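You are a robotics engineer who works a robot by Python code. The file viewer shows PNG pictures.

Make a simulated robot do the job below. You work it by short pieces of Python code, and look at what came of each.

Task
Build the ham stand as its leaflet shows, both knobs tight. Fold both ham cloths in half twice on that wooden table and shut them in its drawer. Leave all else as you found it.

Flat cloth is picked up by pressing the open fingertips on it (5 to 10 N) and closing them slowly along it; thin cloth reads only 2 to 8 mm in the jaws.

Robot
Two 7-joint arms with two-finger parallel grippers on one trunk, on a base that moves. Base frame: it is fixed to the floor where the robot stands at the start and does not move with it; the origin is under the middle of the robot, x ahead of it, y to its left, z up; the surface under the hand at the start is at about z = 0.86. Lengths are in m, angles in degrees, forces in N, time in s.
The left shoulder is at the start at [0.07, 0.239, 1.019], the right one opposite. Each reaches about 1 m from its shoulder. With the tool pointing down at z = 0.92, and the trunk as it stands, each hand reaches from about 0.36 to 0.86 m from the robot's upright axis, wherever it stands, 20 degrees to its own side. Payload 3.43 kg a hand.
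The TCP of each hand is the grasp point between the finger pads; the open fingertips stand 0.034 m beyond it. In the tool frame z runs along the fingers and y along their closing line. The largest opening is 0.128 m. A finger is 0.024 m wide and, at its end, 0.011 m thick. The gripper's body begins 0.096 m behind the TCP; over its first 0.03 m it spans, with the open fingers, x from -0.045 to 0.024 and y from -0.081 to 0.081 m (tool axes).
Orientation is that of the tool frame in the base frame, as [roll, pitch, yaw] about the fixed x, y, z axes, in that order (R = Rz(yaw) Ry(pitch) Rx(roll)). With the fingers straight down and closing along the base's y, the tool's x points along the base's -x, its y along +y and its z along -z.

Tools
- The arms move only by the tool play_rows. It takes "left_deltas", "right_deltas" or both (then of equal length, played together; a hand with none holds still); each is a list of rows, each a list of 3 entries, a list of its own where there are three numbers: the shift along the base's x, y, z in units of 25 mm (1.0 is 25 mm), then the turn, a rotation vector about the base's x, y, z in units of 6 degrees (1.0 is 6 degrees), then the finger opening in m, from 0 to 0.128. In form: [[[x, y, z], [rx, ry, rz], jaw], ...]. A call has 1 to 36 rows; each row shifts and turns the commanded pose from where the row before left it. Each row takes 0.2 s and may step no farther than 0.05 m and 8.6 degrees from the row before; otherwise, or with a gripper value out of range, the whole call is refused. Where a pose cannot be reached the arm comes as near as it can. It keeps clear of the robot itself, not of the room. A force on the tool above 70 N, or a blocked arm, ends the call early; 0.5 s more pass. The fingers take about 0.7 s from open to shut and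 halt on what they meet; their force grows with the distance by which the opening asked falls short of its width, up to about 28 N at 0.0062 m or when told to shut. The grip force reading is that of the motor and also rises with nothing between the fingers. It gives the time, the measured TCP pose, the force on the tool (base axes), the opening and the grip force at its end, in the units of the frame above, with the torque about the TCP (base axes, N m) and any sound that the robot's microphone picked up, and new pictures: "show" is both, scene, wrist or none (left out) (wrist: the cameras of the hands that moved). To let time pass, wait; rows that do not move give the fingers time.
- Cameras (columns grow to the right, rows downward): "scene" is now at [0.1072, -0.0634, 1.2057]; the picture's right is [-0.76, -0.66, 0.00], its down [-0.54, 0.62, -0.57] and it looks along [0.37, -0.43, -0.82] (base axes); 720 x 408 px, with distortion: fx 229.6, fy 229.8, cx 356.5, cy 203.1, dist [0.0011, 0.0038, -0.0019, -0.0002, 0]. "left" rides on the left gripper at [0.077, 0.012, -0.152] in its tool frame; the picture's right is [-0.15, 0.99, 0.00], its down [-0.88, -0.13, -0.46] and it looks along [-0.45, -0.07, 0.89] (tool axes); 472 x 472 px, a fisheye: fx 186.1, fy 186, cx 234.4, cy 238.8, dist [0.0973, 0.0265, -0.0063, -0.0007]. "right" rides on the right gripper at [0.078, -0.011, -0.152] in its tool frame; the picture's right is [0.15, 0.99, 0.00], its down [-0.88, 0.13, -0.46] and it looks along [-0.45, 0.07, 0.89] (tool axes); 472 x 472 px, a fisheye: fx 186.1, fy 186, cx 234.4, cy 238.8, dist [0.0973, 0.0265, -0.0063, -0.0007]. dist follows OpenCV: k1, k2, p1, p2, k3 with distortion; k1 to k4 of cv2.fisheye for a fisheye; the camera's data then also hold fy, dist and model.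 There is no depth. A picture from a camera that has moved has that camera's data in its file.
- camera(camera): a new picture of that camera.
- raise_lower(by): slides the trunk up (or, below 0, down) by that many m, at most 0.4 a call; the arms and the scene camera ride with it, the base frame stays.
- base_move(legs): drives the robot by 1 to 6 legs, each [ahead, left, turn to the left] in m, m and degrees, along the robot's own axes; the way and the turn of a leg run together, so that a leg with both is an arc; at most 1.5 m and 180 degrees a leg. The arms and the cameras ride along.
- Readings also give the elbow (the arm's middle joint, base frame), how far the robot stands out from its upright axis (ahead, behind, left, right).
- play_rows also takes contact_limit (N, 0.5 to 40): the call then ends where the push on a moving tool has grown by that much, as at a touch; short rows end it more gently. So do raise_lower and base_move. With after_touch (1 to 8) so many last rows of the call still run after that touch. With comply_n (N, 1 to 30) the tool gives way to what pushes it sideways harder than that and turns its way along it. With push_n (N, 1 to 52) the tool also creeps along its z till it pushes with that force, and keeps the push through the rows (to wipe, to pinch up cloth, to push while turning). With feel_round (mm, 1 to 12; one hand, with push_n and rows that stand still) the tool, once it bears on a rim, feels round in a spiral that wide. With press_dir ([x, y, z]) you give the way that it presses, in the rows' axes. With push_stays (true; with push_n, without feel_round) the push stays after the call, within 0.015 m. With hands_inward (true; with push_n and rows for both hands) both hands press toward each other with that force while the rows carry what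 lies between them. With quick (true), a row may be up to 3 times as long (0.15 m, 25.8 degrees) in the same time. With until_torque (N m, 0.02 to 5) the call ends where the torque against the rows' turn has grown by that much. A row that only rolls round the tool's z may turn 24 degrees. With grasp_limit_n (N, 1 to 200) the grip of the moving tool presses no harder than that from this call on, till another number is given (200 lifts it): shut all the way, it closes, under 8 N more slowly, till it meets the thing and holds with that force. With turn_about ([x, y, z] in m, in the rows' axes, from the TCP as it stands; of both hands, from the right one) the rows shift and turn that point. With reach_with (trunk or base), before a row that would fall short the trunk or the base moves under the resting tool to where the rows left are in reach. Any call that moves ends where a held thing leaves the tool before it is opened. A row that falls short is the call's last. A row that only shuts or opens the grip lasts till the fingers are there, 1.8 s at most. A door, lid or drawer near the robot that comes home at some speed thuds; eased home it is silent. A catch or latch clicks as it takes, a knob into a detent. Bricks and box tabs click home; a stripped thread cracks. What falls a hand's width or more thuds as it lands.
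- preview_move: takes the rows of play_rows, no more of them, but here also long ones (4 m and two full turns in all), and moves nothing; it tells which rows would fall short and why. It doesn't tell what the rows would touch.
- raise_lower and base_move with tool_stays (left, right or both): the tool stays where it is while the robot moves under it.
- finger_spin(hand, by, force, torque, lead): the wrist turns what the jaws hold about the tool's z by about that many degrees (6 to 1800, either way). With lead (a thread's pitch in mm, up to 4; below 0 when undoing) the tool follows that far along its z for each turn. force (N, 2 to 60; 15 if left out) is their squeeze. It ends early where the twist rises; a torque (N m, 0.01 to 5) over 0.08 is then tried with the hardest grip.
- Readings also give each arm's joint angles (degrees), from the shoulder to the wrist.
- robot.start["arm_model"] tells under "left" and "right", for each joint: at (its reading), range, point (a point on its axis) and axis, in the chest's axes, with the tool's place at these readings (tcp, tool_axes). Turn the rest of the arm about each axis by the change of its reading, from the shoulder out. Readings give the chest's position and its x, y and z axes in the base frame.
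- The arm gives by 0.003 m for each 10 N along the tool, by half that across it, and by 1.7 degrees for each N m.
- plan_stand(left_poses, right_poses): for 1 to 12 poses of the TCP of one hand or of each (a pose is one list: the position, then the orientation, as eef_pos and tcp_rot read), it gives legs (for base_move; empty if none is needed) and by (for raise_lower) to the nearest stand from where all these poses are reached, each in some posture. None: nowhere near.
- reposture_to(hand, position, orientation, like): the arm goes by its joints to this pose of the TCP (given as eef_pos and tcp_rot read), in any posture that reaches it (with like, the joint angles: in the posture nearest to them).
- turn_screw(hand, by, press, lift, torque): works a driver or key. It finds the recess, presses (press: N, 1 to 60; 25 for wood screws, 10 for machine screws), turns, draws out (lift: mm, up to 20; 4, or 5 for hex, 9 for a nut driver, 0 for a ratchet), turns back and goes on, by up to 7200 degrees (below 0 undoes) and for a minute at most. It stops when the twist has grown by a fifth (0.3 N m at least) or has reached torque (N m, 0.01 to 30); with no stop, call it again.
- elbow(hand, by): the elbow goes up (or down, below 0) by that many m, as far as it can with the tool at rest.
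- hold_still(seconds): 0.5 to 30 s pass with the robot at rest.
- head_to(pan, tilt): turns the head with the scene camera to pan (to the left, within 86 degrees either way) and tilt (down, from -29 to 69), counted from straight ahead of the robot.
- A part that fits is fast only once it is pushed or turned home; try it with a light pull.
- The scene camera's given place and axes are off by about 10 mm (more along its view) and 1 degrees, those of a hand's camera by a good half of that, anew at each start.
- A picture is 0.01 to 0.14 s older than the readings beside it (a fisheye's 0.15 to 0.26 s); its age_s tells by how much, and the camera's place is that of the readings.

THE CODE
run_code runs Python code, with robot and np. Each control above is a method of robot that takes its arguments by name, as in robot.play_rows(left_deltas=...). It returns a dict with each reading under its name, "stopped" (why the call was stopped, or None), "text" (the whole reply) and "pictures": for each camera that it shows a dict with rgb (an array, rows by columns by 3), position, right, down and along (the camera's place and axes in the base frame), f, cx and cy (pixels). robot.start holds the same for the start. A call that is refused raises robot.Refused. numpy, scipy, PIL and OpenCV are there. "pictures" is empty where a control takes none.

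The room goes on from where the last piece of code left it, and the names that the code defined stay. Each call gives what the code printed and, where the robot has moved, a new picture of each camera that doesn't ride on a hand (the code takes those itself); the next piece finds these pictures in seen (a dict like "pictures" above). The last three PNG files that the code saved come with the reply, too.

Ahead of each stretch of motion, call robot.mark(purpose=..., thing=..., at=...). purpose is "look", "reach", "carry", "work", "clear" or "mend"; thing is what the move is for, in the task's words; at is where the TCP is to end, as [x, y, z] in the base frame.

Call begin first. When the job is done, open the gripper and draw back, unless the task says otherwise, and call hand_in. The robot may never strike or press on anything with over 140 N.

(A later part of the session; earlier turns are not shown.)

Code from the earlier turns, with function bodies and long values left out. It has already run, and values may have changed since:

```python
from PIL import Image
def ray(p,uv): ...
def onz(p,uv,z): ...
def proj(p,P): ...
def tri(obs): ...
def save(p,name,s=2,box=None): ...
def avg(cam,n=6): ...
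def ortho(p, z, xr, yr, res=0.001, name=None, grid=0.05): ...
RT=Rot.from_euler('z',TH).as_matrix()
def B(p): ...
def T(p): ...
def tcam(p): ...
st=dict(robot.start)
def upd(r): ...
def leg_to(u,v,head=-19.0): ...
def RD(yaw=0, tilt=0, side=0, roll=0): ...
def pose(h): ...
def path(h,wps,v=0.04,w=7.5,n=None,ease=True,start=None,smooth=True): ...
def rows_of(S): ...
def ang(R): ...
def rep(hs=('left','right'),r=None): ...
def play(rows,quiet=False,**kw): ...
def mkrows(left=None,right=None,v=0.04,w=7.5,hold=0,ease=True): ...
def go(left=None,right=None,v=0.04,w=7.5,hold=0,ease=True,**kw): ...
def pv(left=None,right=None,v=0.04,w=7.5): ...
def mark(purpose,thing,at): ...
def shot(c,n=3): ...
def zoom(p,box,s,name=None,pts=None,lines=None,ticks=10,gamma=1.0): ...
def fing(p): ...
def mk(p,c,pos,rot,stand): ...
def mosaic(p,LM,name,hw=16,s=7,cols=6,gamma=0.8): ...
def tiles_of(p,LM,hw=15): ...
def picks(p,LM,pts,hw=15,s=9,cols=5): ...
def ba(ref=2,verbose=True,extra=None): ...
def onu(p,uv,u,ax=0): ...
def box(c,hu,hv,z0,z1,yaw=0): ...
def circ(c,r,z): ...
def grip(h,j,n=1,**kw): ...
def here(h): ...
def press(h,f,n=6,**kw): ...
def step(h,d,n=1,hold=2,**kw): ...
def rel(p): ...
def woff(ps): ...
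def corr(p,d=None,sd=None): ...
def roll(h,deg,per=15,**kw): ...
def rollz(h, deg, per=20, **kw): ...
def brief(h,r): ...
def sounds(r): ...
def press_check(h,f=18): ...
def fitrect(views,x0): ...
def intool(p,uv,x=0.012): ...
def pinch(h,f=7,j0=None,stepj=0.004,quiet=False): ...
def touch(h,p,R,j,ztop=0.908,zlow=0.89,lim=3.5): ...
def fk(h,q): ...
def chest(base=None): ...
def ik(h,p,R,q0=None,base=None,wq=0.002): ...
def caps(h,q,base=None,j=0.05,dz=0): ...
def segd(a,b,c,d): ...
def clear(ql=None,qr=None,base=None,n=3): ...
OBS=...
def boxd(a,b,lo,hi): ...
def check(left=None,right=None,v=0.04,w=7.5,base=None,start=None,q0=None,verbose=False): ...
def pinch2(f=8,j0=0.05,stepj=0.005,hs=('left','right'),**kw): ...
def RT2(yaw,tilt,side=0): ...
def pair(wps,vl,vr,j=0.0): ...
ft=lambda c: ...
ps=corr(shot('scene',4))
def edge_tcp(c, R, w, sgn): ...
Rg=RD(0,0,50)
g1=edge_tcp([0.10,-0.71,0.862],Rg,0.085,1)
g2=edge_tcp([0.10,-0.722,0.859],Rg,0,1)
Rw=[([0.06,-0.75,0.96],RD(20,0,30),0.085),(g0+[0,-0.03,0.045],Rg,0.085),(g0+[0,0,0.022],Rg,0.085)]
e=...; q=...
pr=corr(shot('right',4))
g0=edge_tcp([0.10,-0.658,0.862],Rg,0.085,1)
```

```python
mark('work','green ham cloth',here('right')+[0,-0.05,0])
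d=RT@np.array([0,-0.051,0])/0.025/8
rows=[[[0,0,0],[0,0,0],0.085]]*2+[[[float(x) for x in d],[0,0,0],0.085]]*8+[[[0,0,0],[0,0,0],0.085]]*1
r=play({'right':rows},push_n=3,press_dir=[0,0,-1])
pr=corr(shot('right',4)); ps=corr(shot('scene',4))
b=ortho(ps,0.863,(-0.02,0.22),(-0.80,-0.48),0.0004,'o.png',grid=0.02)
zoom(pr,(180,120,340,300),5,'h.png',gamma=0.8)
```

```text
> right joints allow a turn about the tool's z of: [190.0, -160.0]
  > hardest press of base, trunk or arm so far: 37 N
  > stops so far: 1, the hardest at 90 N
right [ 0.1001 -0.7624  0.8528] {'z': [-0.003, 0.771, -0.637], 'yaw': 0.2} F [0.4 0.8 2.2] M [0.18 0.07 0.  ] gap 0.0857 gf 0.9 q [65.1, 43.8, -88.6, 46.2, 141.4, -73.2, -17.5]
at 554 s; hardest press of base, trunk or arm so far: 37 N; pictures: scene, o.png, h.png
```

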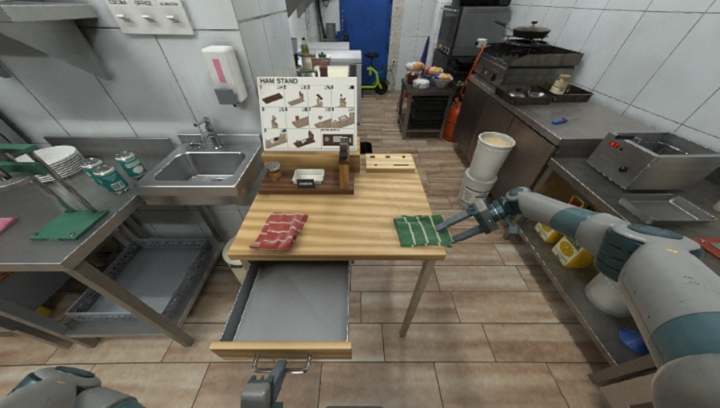

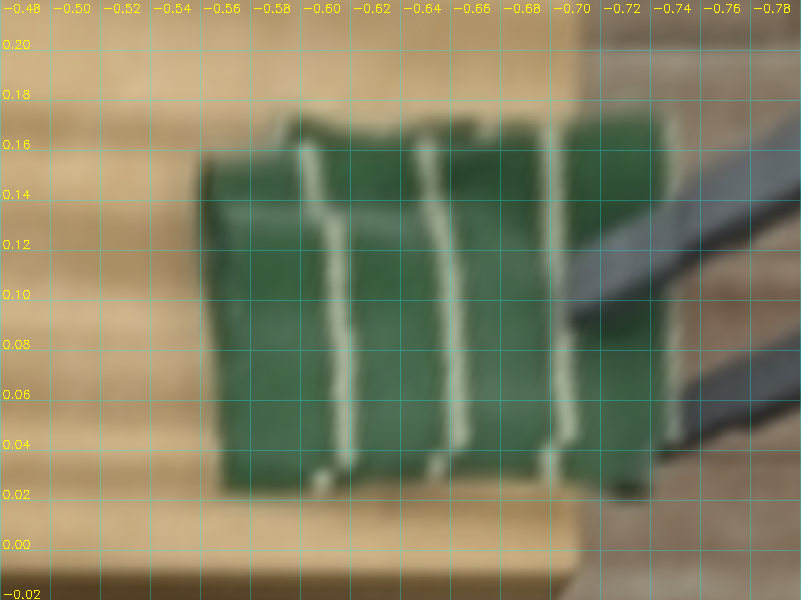

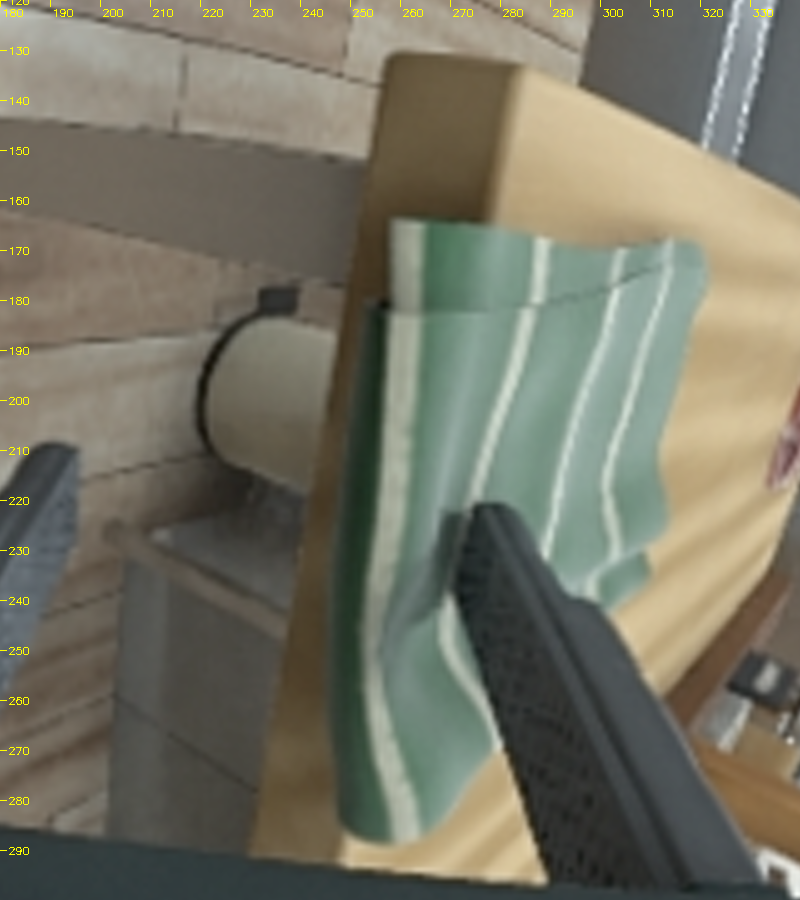

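```python
mark('reach','green ham cloth',g2)
ga=edge_tcp([0.10,-0.724,0.832],Rg,0.06,-1); g2=edge_tcp([0.10,-0.723,0.859],Rg,0,1); print(ga,g2)
go(right=[([0.10,-0.752,0.872],Rg,0.085),(ga,Rg,0.06)],v=0.012,ease=False,hold=1,quiet=True)
d=RT@(g2-here('right'))/0.025/5
js=[0.06,0.048,0.036,0.024,0.013]
rows=[[[float(x) for x in d],[0,0,0],j] for j in js]+[[[0,0,0],[0,0,0],0.0]]*3
r=play({'right':rows})
pr=corr(shot('right',4)); ps=corr(shot('scene',4))
b=ortho(ps,0.863,(-0.02,0.22),(-0.80,-0.48),0.0004,'o.png',grid=0.02)
zoom(pr,(180,120,340,300),5,'h.png',gamma=0.8)
```

```text
[ 0.1    -0.7308  0.8798] [ 0.1    -0.749   0.8839]
  > right joints allow a turn about the tool's z of: [190.0, -170.0]
  > hardest press of base, trunk or arm so far: 37 N
  > stops so far: 1, the hardest at 90 N
right [ 0.0997 -0.7494  0.8839] {'z': [0.002, 0.766, -0.643], 'yaw': -0.3} F [0.3 0.2 0.9] M [0.15 0.06 0.  ] gap 0.009 gf 19.1 q [67.2, 46.8, -87.7, 54.5, 138.9, -70.5, -11.2]
at 558 s; hardest press of base, trunk or arm so far: 37 N; pictures: scene, o.png, h.png
```

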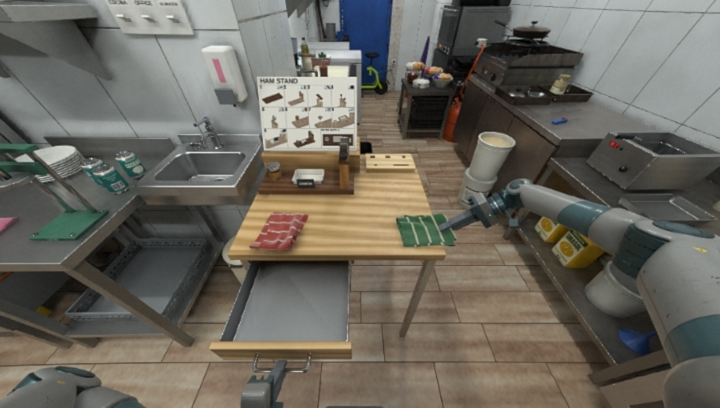

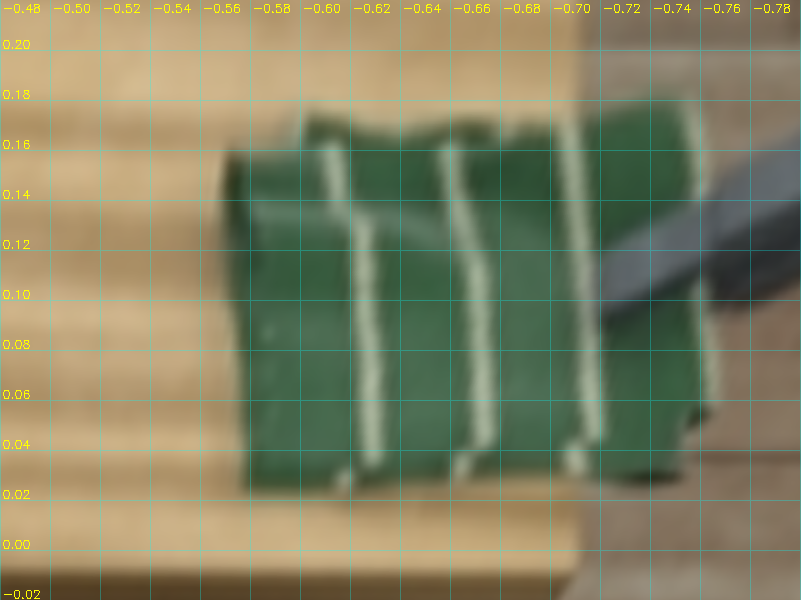

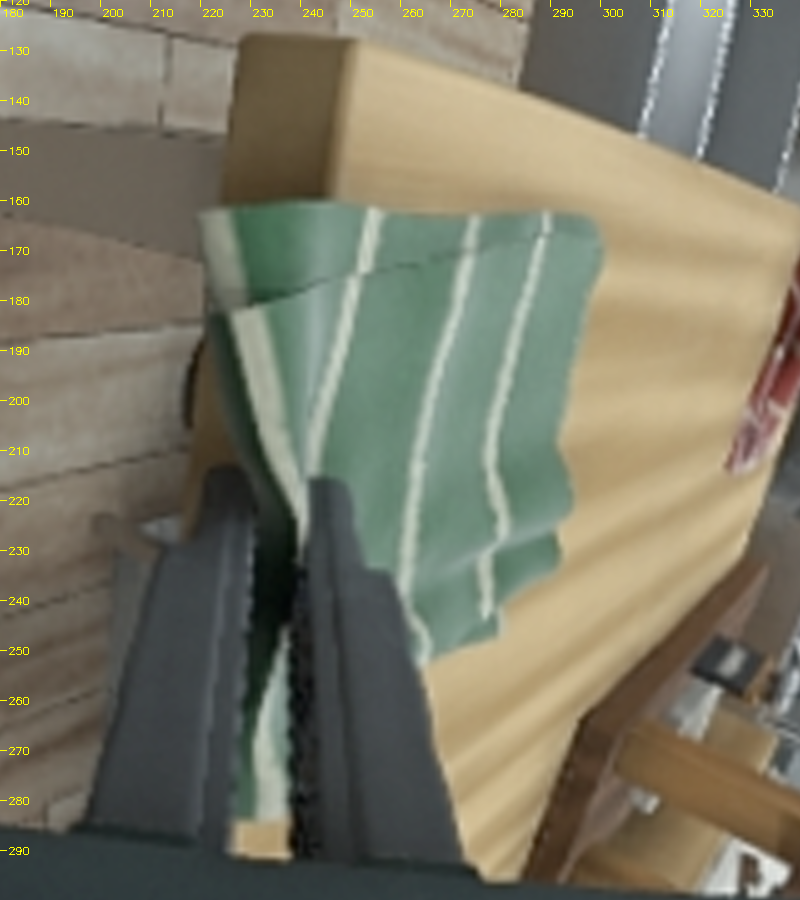

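```python
mark('carry','green ham cloth',[-0.04,-0.32,1.0])
Rw=[([0.10,-0.735,0.94],RD(0,0,38),0.0),([0.10,-0.69,1.02],RD(0,0,18),0.0),([0.095,-0.63,1.078],RD(5,0,0),0.0),([-0.04,-0.36,1.078],RD(90),0.0),([-0.045,-0.322,1.0],RD(90),0.0)]
e,q=check(right=Rw)
r=go(right=Rw,v=0.032,hold=3); print(clear())
pr=corr(shot('right',4)); ps=corr(shot('scene',4)); pl=corr(shot('left',4))
Image.fromarray(np.hstack([pl['rgb'],pr['rgb']])).resize((1888,944),Image.BICUBIC).save('h.png')
zoom(ps,(230,200,400,370),6,'z.png',gamma=0.8)
```

```text
22 rows; arms (0.249, 'body', 'f1', 22) room (0.12, 'right', 'body', 'table', 0) ik err 0 q [  23.8   43.4 -111.7  140.8  -35.7 -103.6    9.8] [  95.    4. -103.   94.   94.  -77.   -1.]
  > right joints allow a turn about the tool's z of: [200.0, -170.0]
  > hardest press of base, trunk or arm so far: 37 N
  > stops so far: 1, the hardest at 90 N
right [-0.0445 -0.3219  1.0002] {'z': [0.007, 0.003, -1.0], 'yaw': 89.9} F [-0.4 -0.4 -0.4] M [ 0.08 -0.07  0.  ] gap 0.0039 gf 5.6 q [96.7, 3.9, -105.2, 95.2, 94.9, -74.5, 0.0]
[(0.246, 'body', 'f1'), (0.256, 'body', 'body'), (0.257, 'f1', 'f1')]
at 564 s; hardest press of base, trunk or arm so far: 37 N; pictures: scene, h.png, z.png
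```

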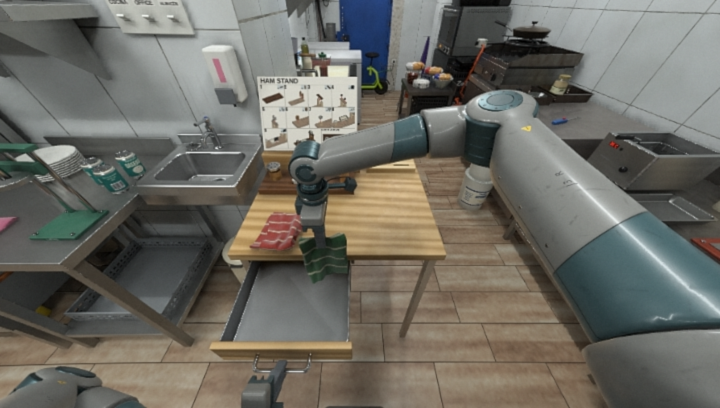

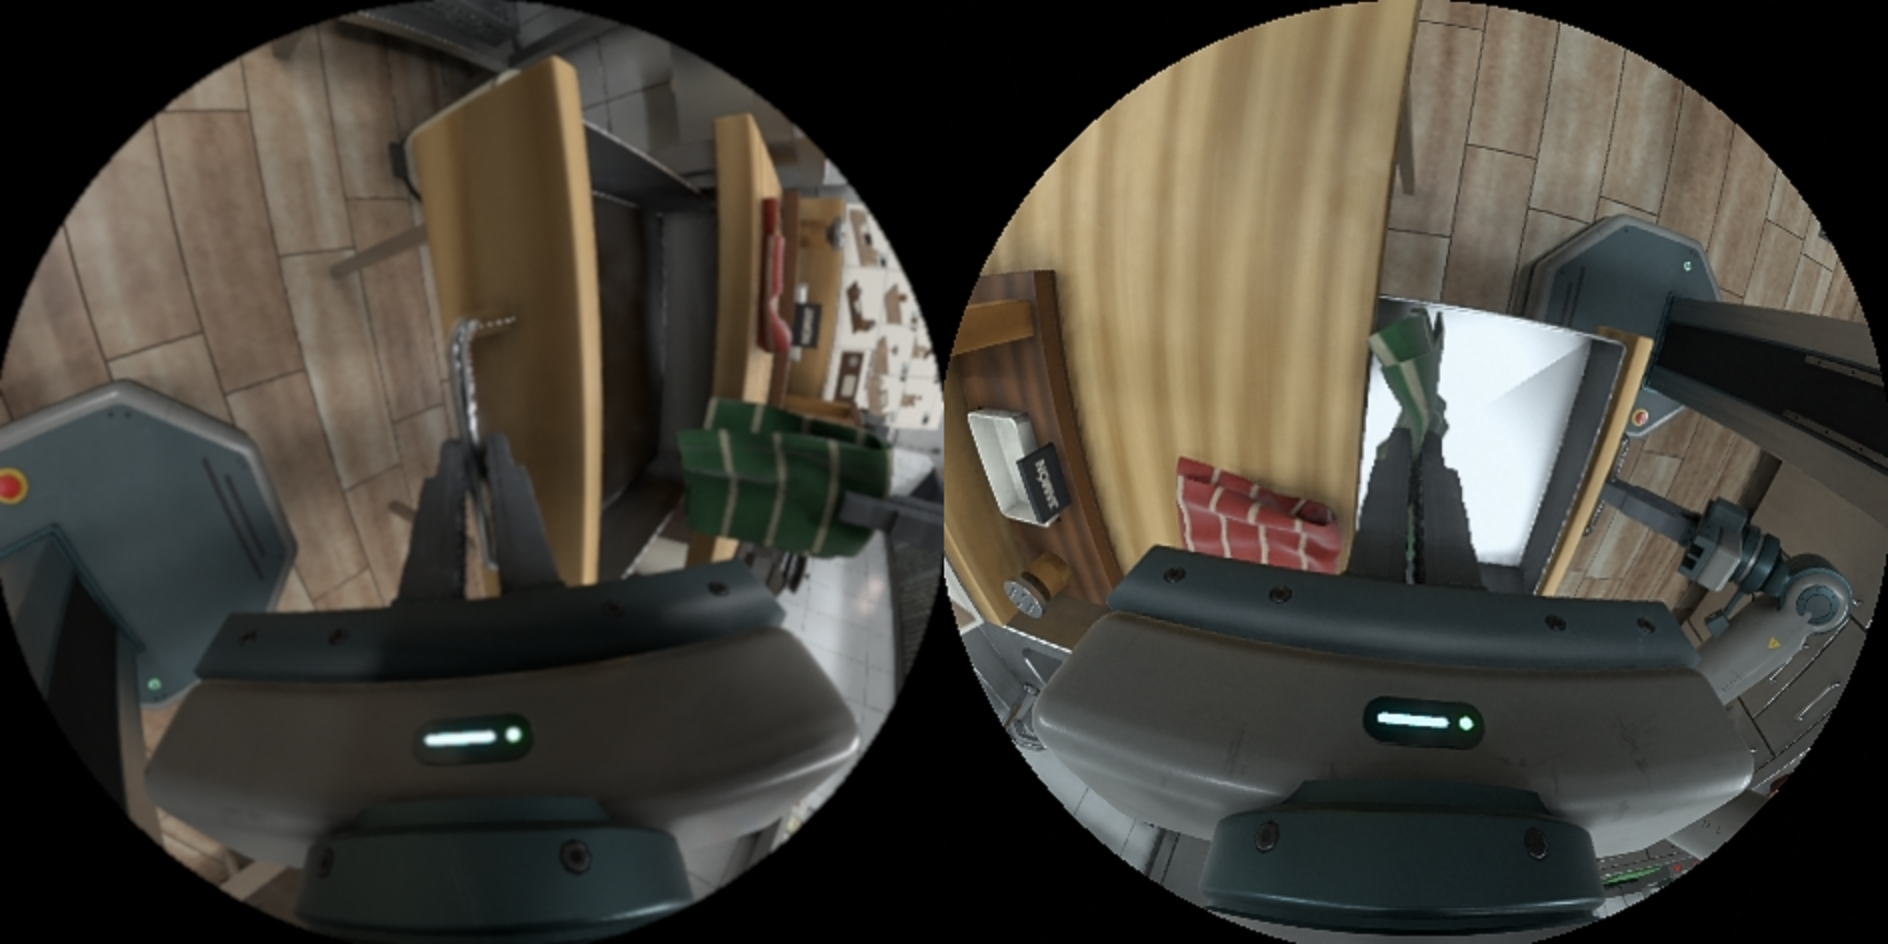

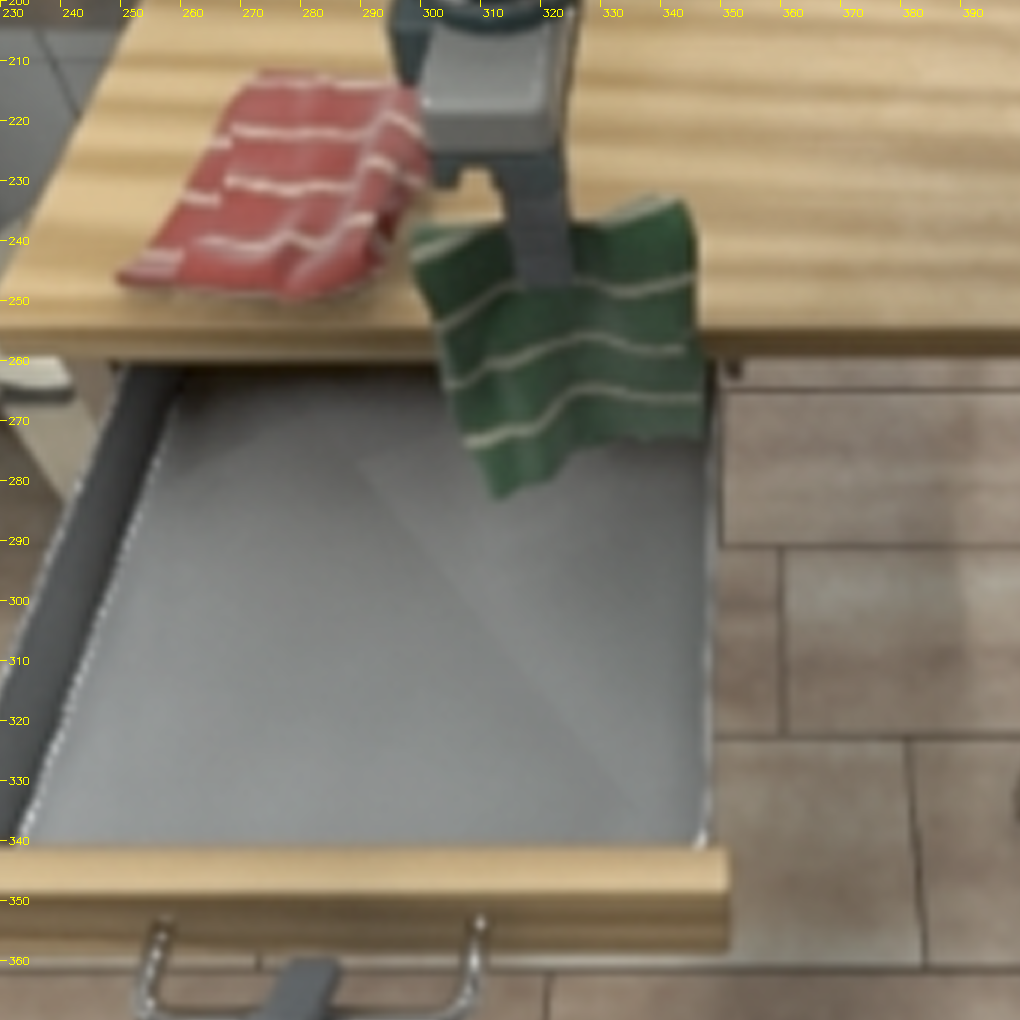

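```python
vg=-0.315
mark('carry','green ham cloth',[-0.185,vg,0.787])
Rw=[([-0.026,vg,0.955],RD(90),0.0),([-0.028,vg,0.925],RD(90),0.0),([-0.065,vg,0.899],RD(90,3),0.0),([-0.11,vg,0.857],RD(90,6),0.0),([-0.15,vg,0.815],RD(90,8),0.0),([-0.173,vg,0.794],RD(90,9),0.0),([-0.184,vg,0.787],RD(90,9),0.0)]
e,q=check(right=Rw); pv(right=Rw,v=0.022)
```

```text
9 rows; arms (0.04, 'body', 'body', 9) room (0.031, 'right', 'f1', 'dfront', 9) ik err 0 q [  23.8   43.3 -111.7  140.8  -35.7 -103.7    9.7] [  78.   -4. -122.  107.   59.  -69.   33.]
15 rows: every row is in reach
at 564 s; hardest press of base, trunk or arm so far: 37 N; pictures: scene
```

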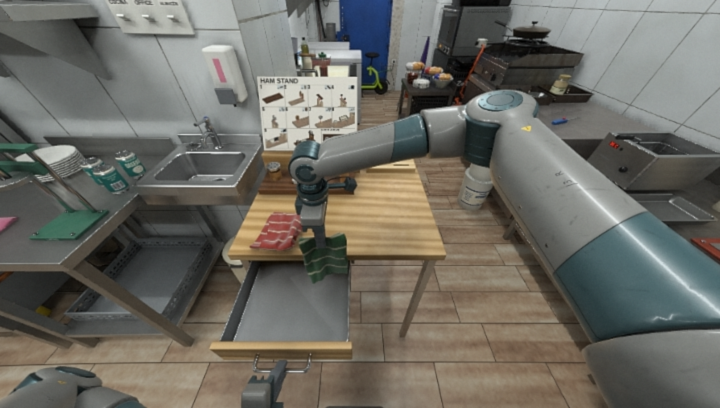

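```python
r=go(right=Rw,v=0.02,hold=2); print(clear()); rep('left')
pr=corr(shot('right',4)); ps=corr(shot('scene',4)); pl=corr(shot('left',4))
Image.fromarray(np.hstack([pl['rgb'],pr['rgb']])).resize((1888,944),Image.BICUBIC).save('h.png')
a=ortho(pr,0.742,(-0.26,0.04),(-0.42,-0.18),0.0004,'o.png',grid=0.02)
```

```text
> right joints allow a turn about the tool's z of: [200.0, -220.0]
  > hardest press of base, trunk or arm so far: 37 N
  > stops so far: 1, the hardest at 90 N
right [-0.1846 -0.3145  0.787 ] {'z': [0.153, -0.004, -0.988], 'yaw': 89.9} F [-0.1 -0.1  0.5] M [ 0.06 -0.02  0.01] gap 0.0039 gf 5.1 q [78.4, -4.9, -122.5, 106.8, 59.7, -69.3, 33.4]
[(0.037, 'body', 'body'), (0.057, 'f1', 'body'), (0.075, 'f1', 'f1')]
left [-0.3102 -0.226   0.7891] {'z': [0.701, -0.0, -0.713], 'yaw': -89.6} F [ 0.9 -2.6 -0.1] M [-0.13  0.08 -0.06] gap 0.0118 gf 28.3 q [23.8, 43.3, -111.7, 141.0, -35.7, -103.7, 9.7]
at 568 s; hardest press of base, trunk or arm so far: 37 N; pictures: scene, h.png, o.png
```

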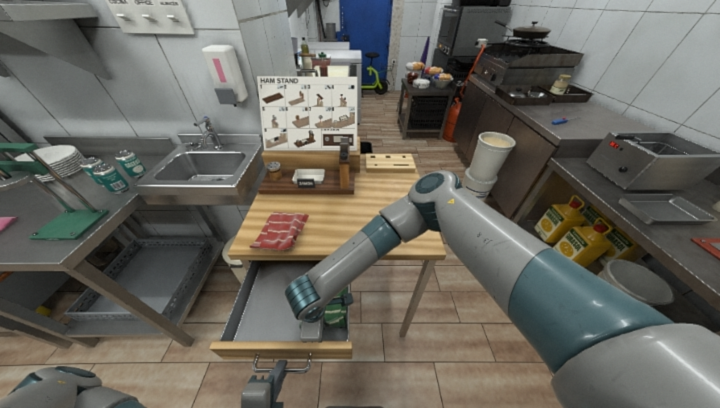

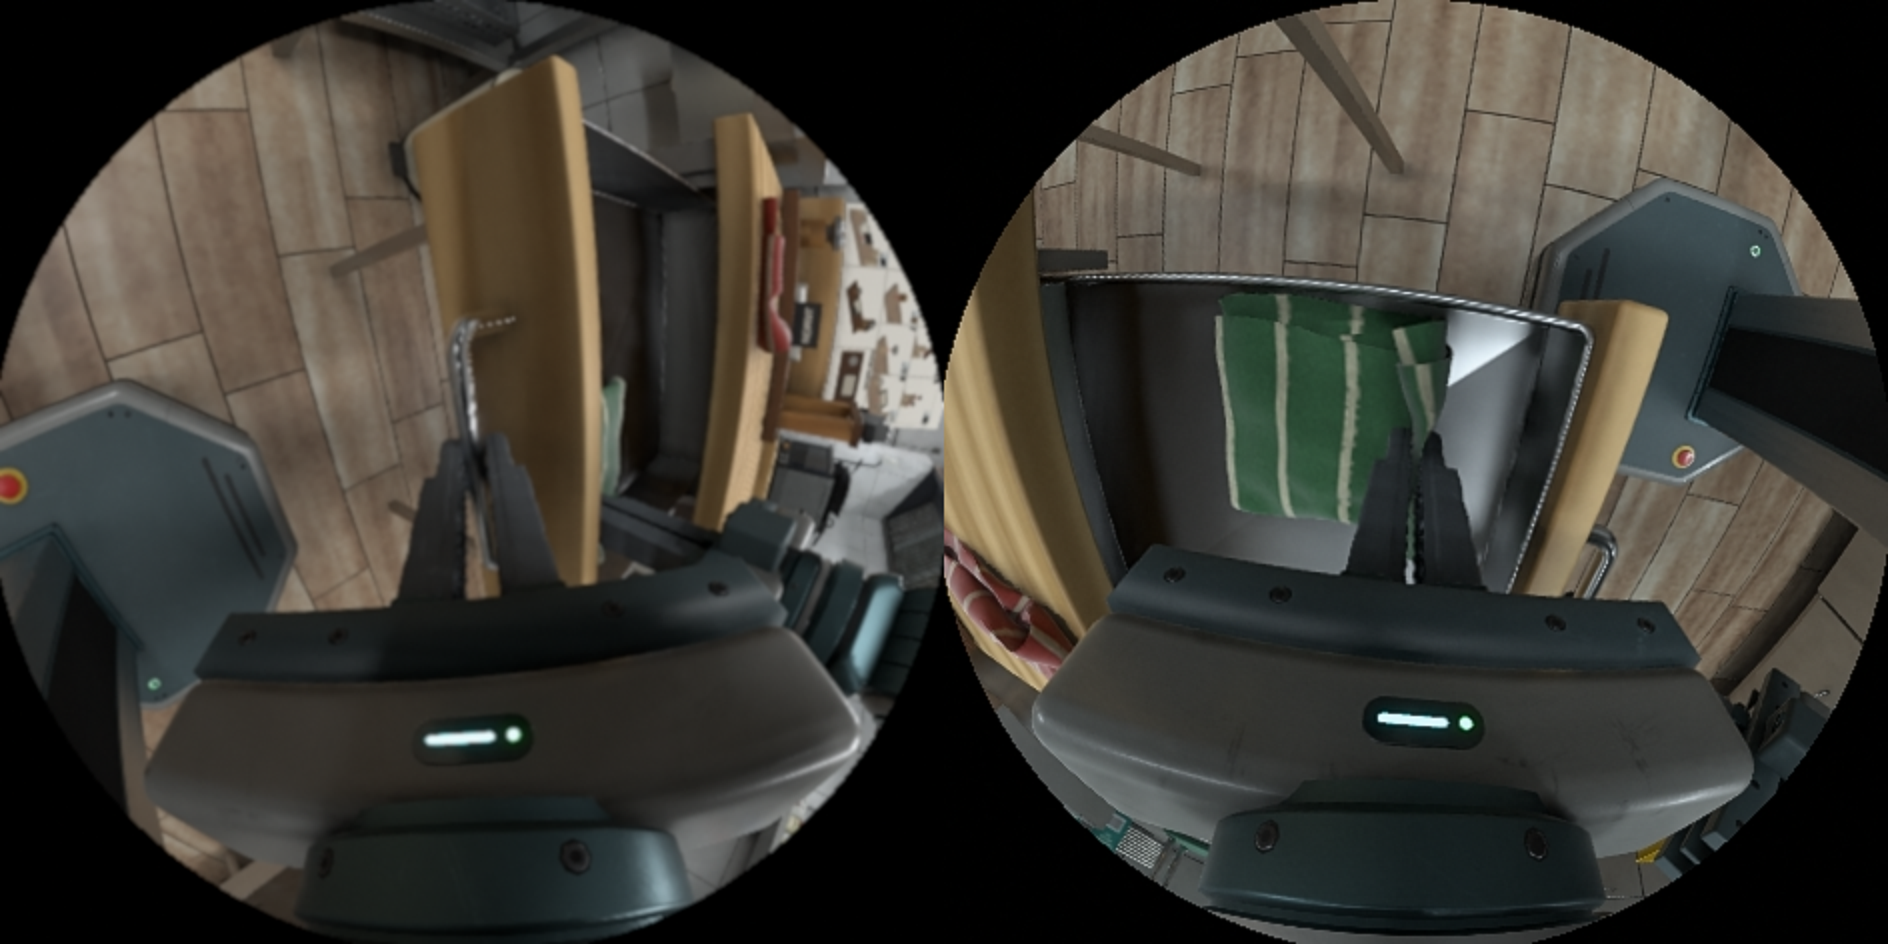

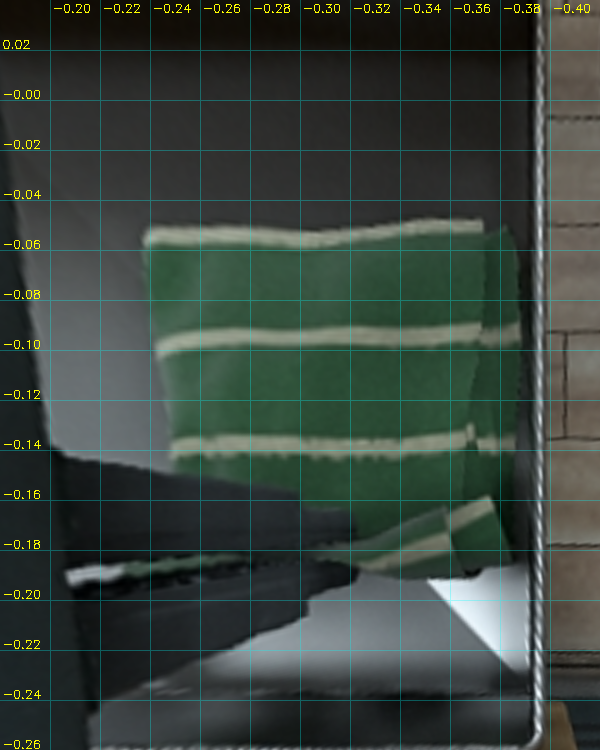

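```python
mark('clear','green ham cloth',[-0.17,-0.30,0.90])
grip('right',0.024,quiet=True)
Rw=[([-0.188,vg,0.81],RD(90,7),0.024),([-0.195,vg,0.84],RD(90,3),0.024),([-0.165,-0.305,0.90],RD(90,5),0.03)]
e,q=check(right=Rw,v=0.02)
r=go(right=Rw,v=0.02,hold=2)
pr=corr(shot('right',4)); ps=corr(shot('scene',4))
a=ortho(pr,0.742,(-0.26,0.04),(-0.42,-0.18),0.0004,'o.png',grid=0.02)
zoom(pr,(130,120,320,300),5,'h.png',gamma=0.8)
```

```text
8 rows; arms (0.031, 'body', 'body', 1) room (0.01, 'right', 'f1', 'dfront', 1) ik err 0 q [  23.8   43.3 -111.7  140.9  -35.7 -103.6    9.7] [  89.   -2. -113.  110.   76.  -71.   26.]
  > right joints allow a turn about the tool's z of: [160.0, -200.0]
  > hardest press of base, trunk or arm so far: 37 N
  > stops so far: 1, the hardest at 90 N
right [-0.1645 -0.3054  0.9001] {'z': [0.078, 0.004, -0.997], 'yaw': 90.3} F [-0.7  0.1 -0.1] M [-0.01 -0.11  0.  ] gap 0.03 gf 0.1 q [89.1, -2.3, -112.9, 110.5, 76.1, -70.8, 26.0]
at 571 s; hardest press of base, trunk or arm so far: 37 N; pictures: scene, o.png, h.png
```

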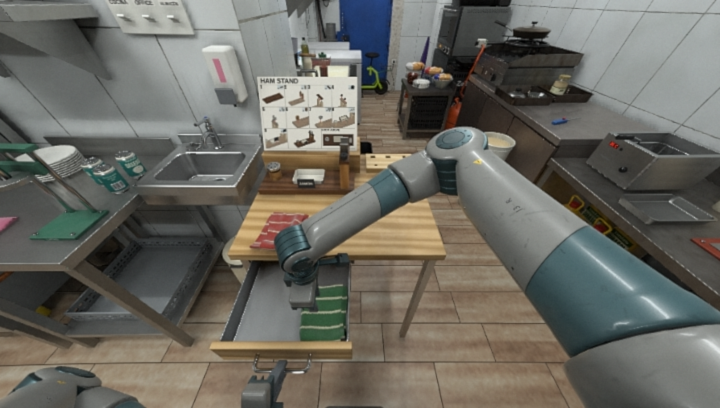

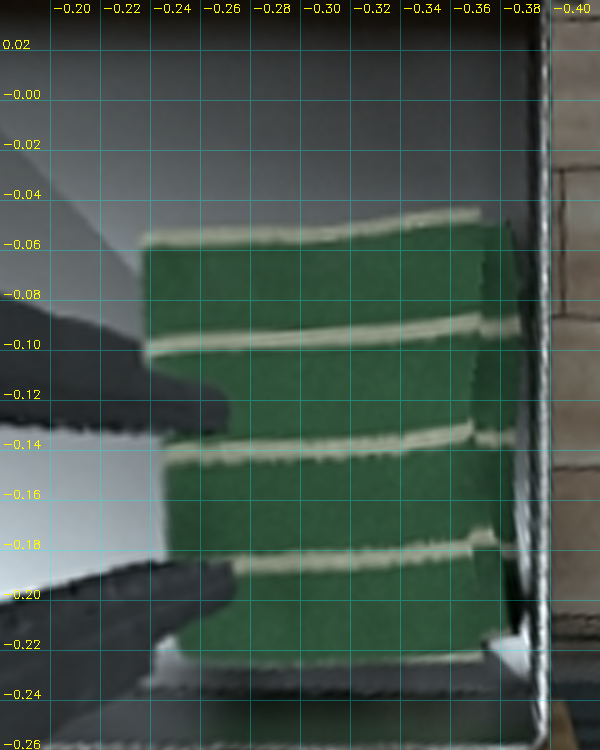

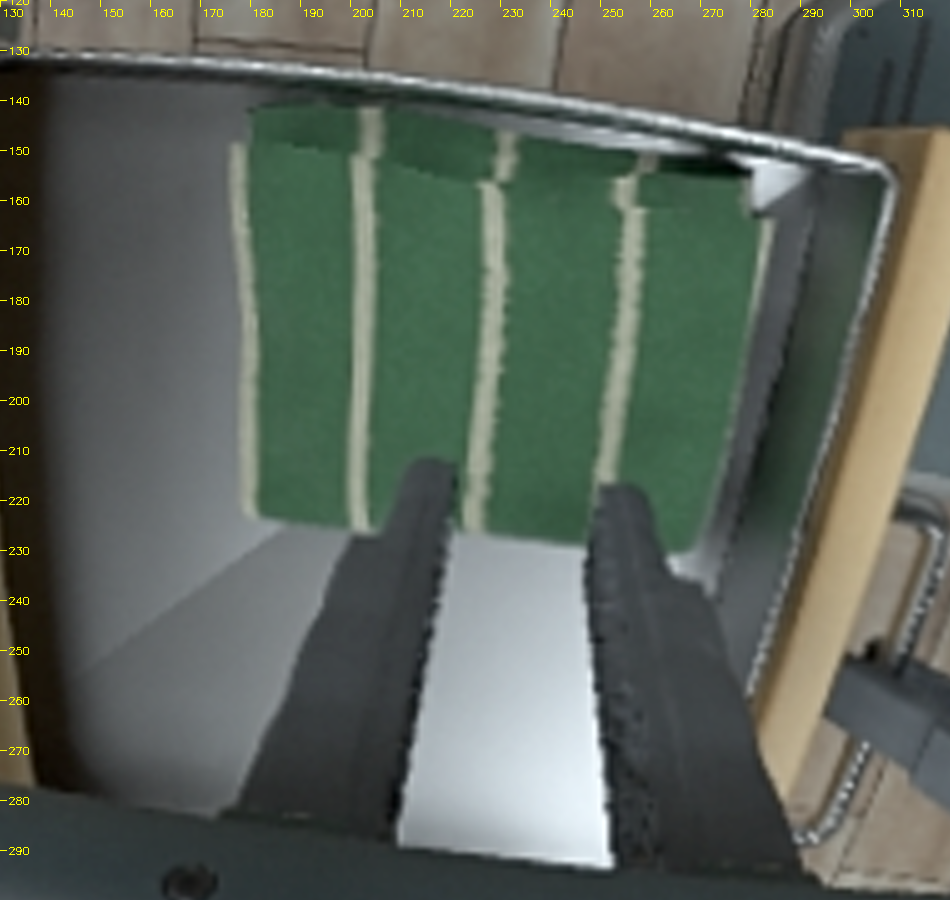

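```python
Rr=RD(90,50); print(Rr[:,1],Rr[:,2])
vr=-0.15
g0=edge_tcp([0.05,vr,0.862],Rr,0.085,-1); g1=edge_tcp([0.004,vr,0.862],Rr,0.085,-1); g2=edge_tcp([-0.007,vr,0.859],Rr,0,1); print(g0,g1,g2)
Rw=[([-0.09,-0.22,0.915],RD(90,28),0.07),(g0+[-0.035,0,0.05],Rr,0.085)]
e,q=check(right=Rw); pv(right=Rw+[(g0,Rr,0.085),(g1,Rr,0.085),(g2,Rr,0.0),([-0.10,vr,0.865],RD(90,40),0.0),([-0.15,vr,0.81],RD(90,20),0.0),([-0.16,vr,0.79],RD(90,18),0.0)])
```

```text
[-0.6428  0.     -0.766 ] [ 0.766  -0.     -0.6428]
[-0.0034 -0.15    0.8543] [-0.0494 -0.15    0.8543] [-0.033  -0.15    0.8839]
8 rows; arms (0.087, 'body', 'body', 3) room (0.068, 'right', 'f1', 'dfront', 0) ik err 0 q [  23.8   43.4 -111.7  140.8  -35.8 -103.5    9.8] [  74.  -22. -112.   83.   31.  -93.   26.]
17 rows: every row is in reach
at 571 s; hardest press of base, trunk or arm so far: 37 N; pictures: scene
```

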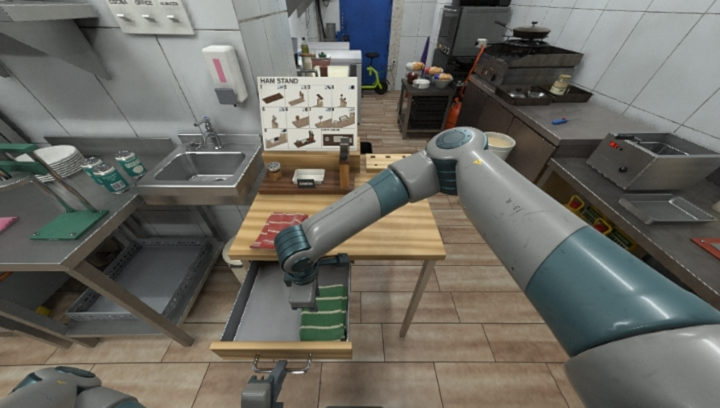

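```python
mark('reach','red ham cloth',g0)
r=go(right=Rw,hold=2); print(clear(), T(st['right_elbow']))
pr=corr(shot('right',4)); ps=corr(shot('scene',4))
a=ortho(pr,0.865,(-0.05,0.25),(-0.29,-0.02),0.0004,grid=0.02)
Image.fromarray((255*(a/255.)**0.7).astype(np.uint8)).save('o.png')
Image.fromarray(pr['rgb']).resize((944,944),Image.BICUBIC).save('h.png')
```

```text
> right joints allow a turn about the tool's z of: [110.0, -200.0]
  > hardest press of base, trunk or arm so far: 37 N
  > stops so far: 1, the hardest at 90 N
right [-0.038  -0.1494  0.9042] {'z': [0.771, -0.003, -0.637], 'yaw': 89.6} F [-1.4 -0.4 -0.4] M [-0.   -0.15  0.04] gap 0.086 gf 0.0 q [75.5, -22.8, -113.6, 82.6, 31.9, -92.7, 27.6]
[(0.122, 'body', 'fore2'), (0.122, 'body', 'wrist'), (0.128, 'body', 'body')] [-0.1438 -0.4578  1.172 ]
at 573 s; hardest press of base, trunk or arm so far: 37 N; pictures: scene, o.png, h.png
```

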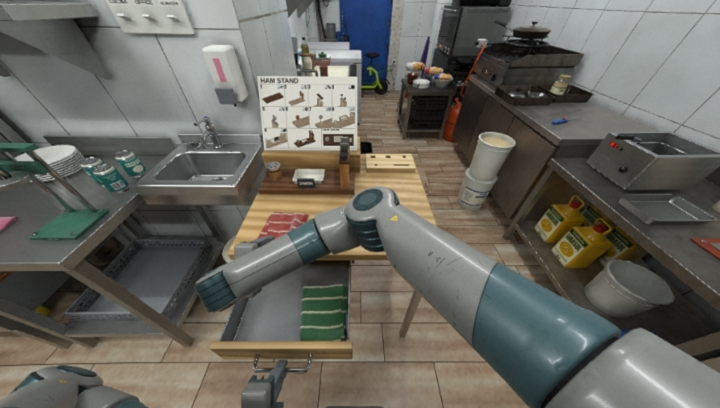

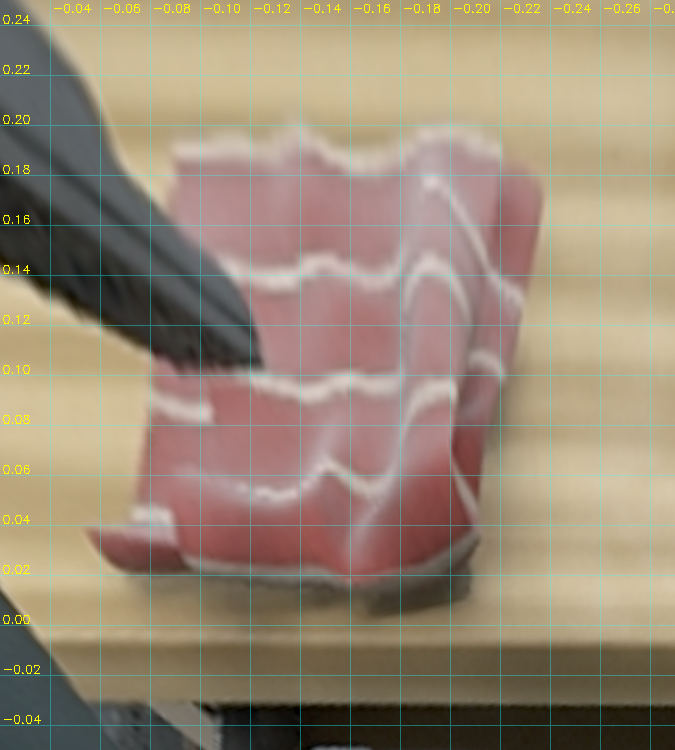

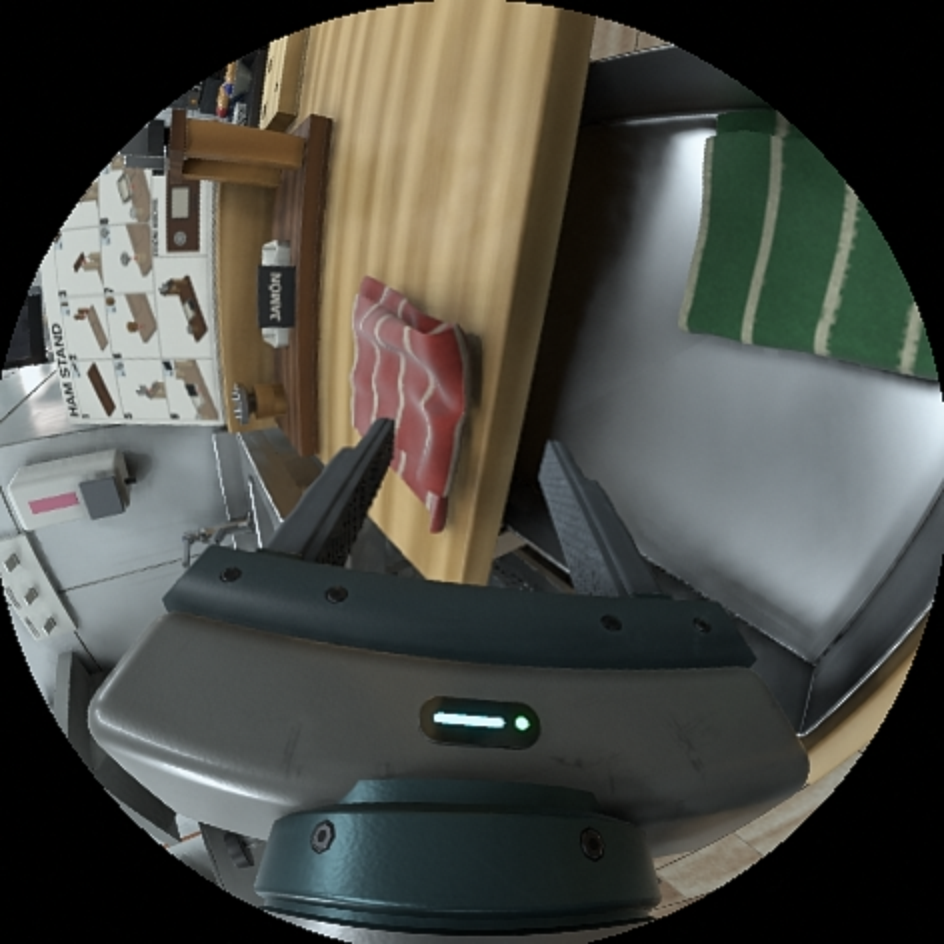

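```python
g0=edge_tcp([0.053,vr,0.862],Rr,0.085,-1)
go(right=[(g0+[-0.014,0,0.028],Rr,0.085),(g0+[-0.002,0,0.010],Rr,0.085)],v=0.015,quiet=True)
r=go(right=[(g0+[0,0,-0.006],Rr,0.085)],v=0.004,ease=False,contact_limit=3,quiet=True)
c=here('right')+0.034*Rr[:,2]-0.0425*Rr[:,1]; print('contact',c,r['stopped'])
if r['stopped'] and c[2]<0.869:
    mark('work','red ham cloth',here('right')+[-0.048,0,0])
    d=RT@np.array([0.004-c[0],0,0])/0.025/8
    rows=[[[0,0,0],[0,0,0],0.085]]*2+[[[float(x) for x in d],[0,0,0],0.085]]*8+[[[0,0,0],[0,0,0],0.085]]*1
    r=play({'right':rows},push_n=3,press_dir=[0,0,-1])
pr=corr(shot('right',4))
a=ortho(pr,0.862,(-0.08,0.22),(-0.29,-0.02),0.0004,grid=0.02)
Image.fromarray((255*(a/255.)**0.7).astype(np.uint8)).save('o.png')
zoom(pr,(140,120,320,300),5,'h.png',gamma=0.8)
```

```text
contact [ 0.0528 -0.1505  0.8638] stopped in row 5 (right hand): the force on the tool changed by as much as was asked; the commanded pose now lies on the row's line, as far along as the tool got
  > right joints allow a turn about the tool's z of: [70.0, -10.0]
  > hardest press of base, trunk or arm so far: 37 N
  > stops so far: 1, the hardest at 90 N
right [-0.0492 -0.1501  0.8523] {'z': [0.771, 0.0, -0.637], 'yaw': 90.2} F [ 0.1 -0.5  2.7] M [ 0.04 -0.25  0.05] gap 0.0865 gf 1.0 q [65.0, -21.4, -111.9, 78.8, 21.3, -93.0, 23.1]
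at 578 s; hardest press of base, trunk or arm so far: 37 N; pictures: scene, o.png, h.png
```

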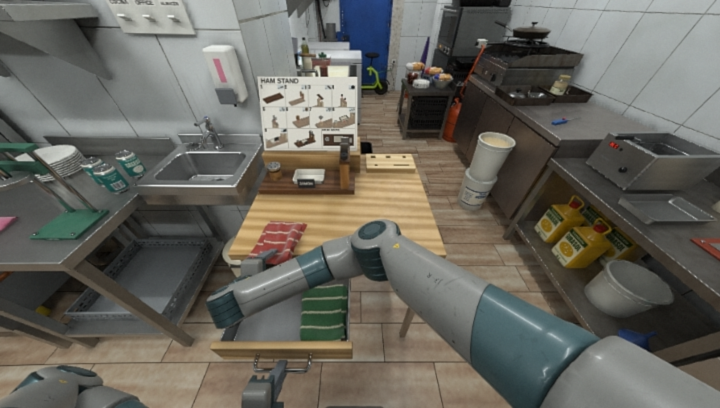

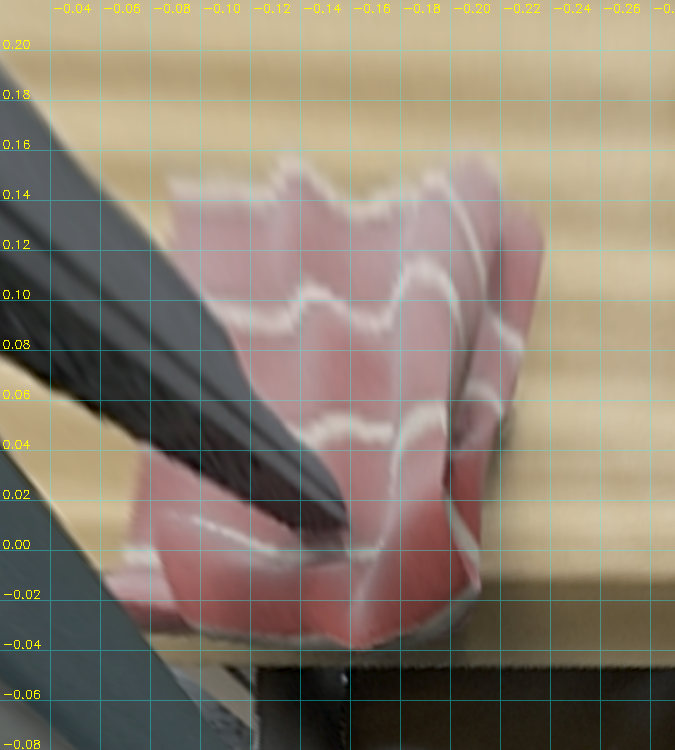

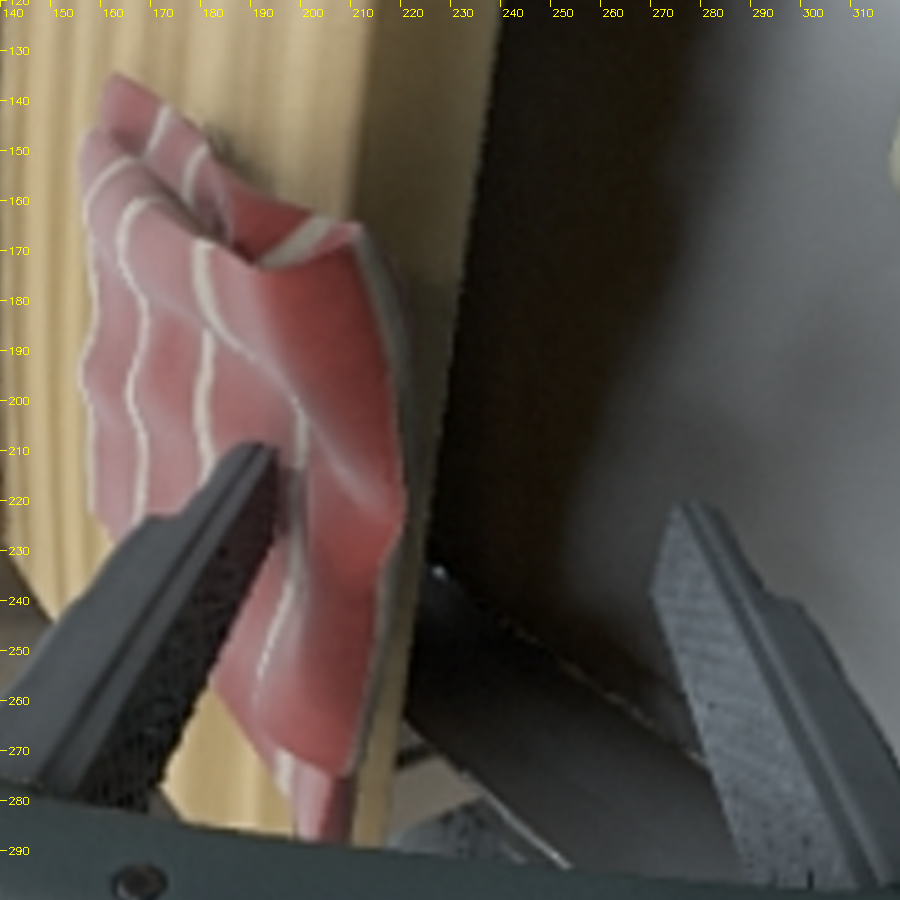

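```python
ga=edge_tcp([-0.010,vr,0.832],Rr,0.06,1); g2=edge_tcp([-0.009,vr,0.859],Rr,0,1); print(ga,g2)
mark('reach','red ham cloth',g2)
go(right=[([-0.038,vr,0.872],Rr,0.085),(ga,Rr,0.06)],v=0.012,ease=False,hold=1,quiet=True)
d=RT@(g2-here('right'))/0.025/5
js=[0.06,0.048,0.036,0.024,0.013]
rows=[[[float(x) for x in d],[0,0,0],j] for j in js]+[[[0,0,0],[0,0,0],0.0]]*3
r=play({'right':rows})
pr=corr(shot('right',4))
a=ortho(pr,0.862,(-0.08,0.22),(-0.29,-0.02),0.0004,grid=0.02)
Image.fromarray((255*(a/255.)**0.7).astype(np.uint8)).save('o.png')
zoom(pr,(140,120,320,300),5,'h.png',gamma=0.8)
```

```text
[-0.0168 -0.15    0.8798] [-0.035  -0.15    0.8839]
  > right joints allow a turn about the tool's z of: [90.0, -200.0]
  > hardest press of base, trunk or arm so far: 37 N
  > stops so far: 1, the hardest at 90 N
right [-0.0338 -0.1501  0.8866] {'z': [0.769, 0.002, -0.639], 'yaw': 90.0} F [ 1.1 -0.2  6. ] M [-0.05 -0.48  0.01] gap 0.0048 gf 27.8 q [67.8, -20.4, -108.4, 80.7, 22.9, -94.1, 20.6]
at 582 s; hardest press of base, trunk or arm so far: 37 N; pictures: scene, o.png, h.png
```

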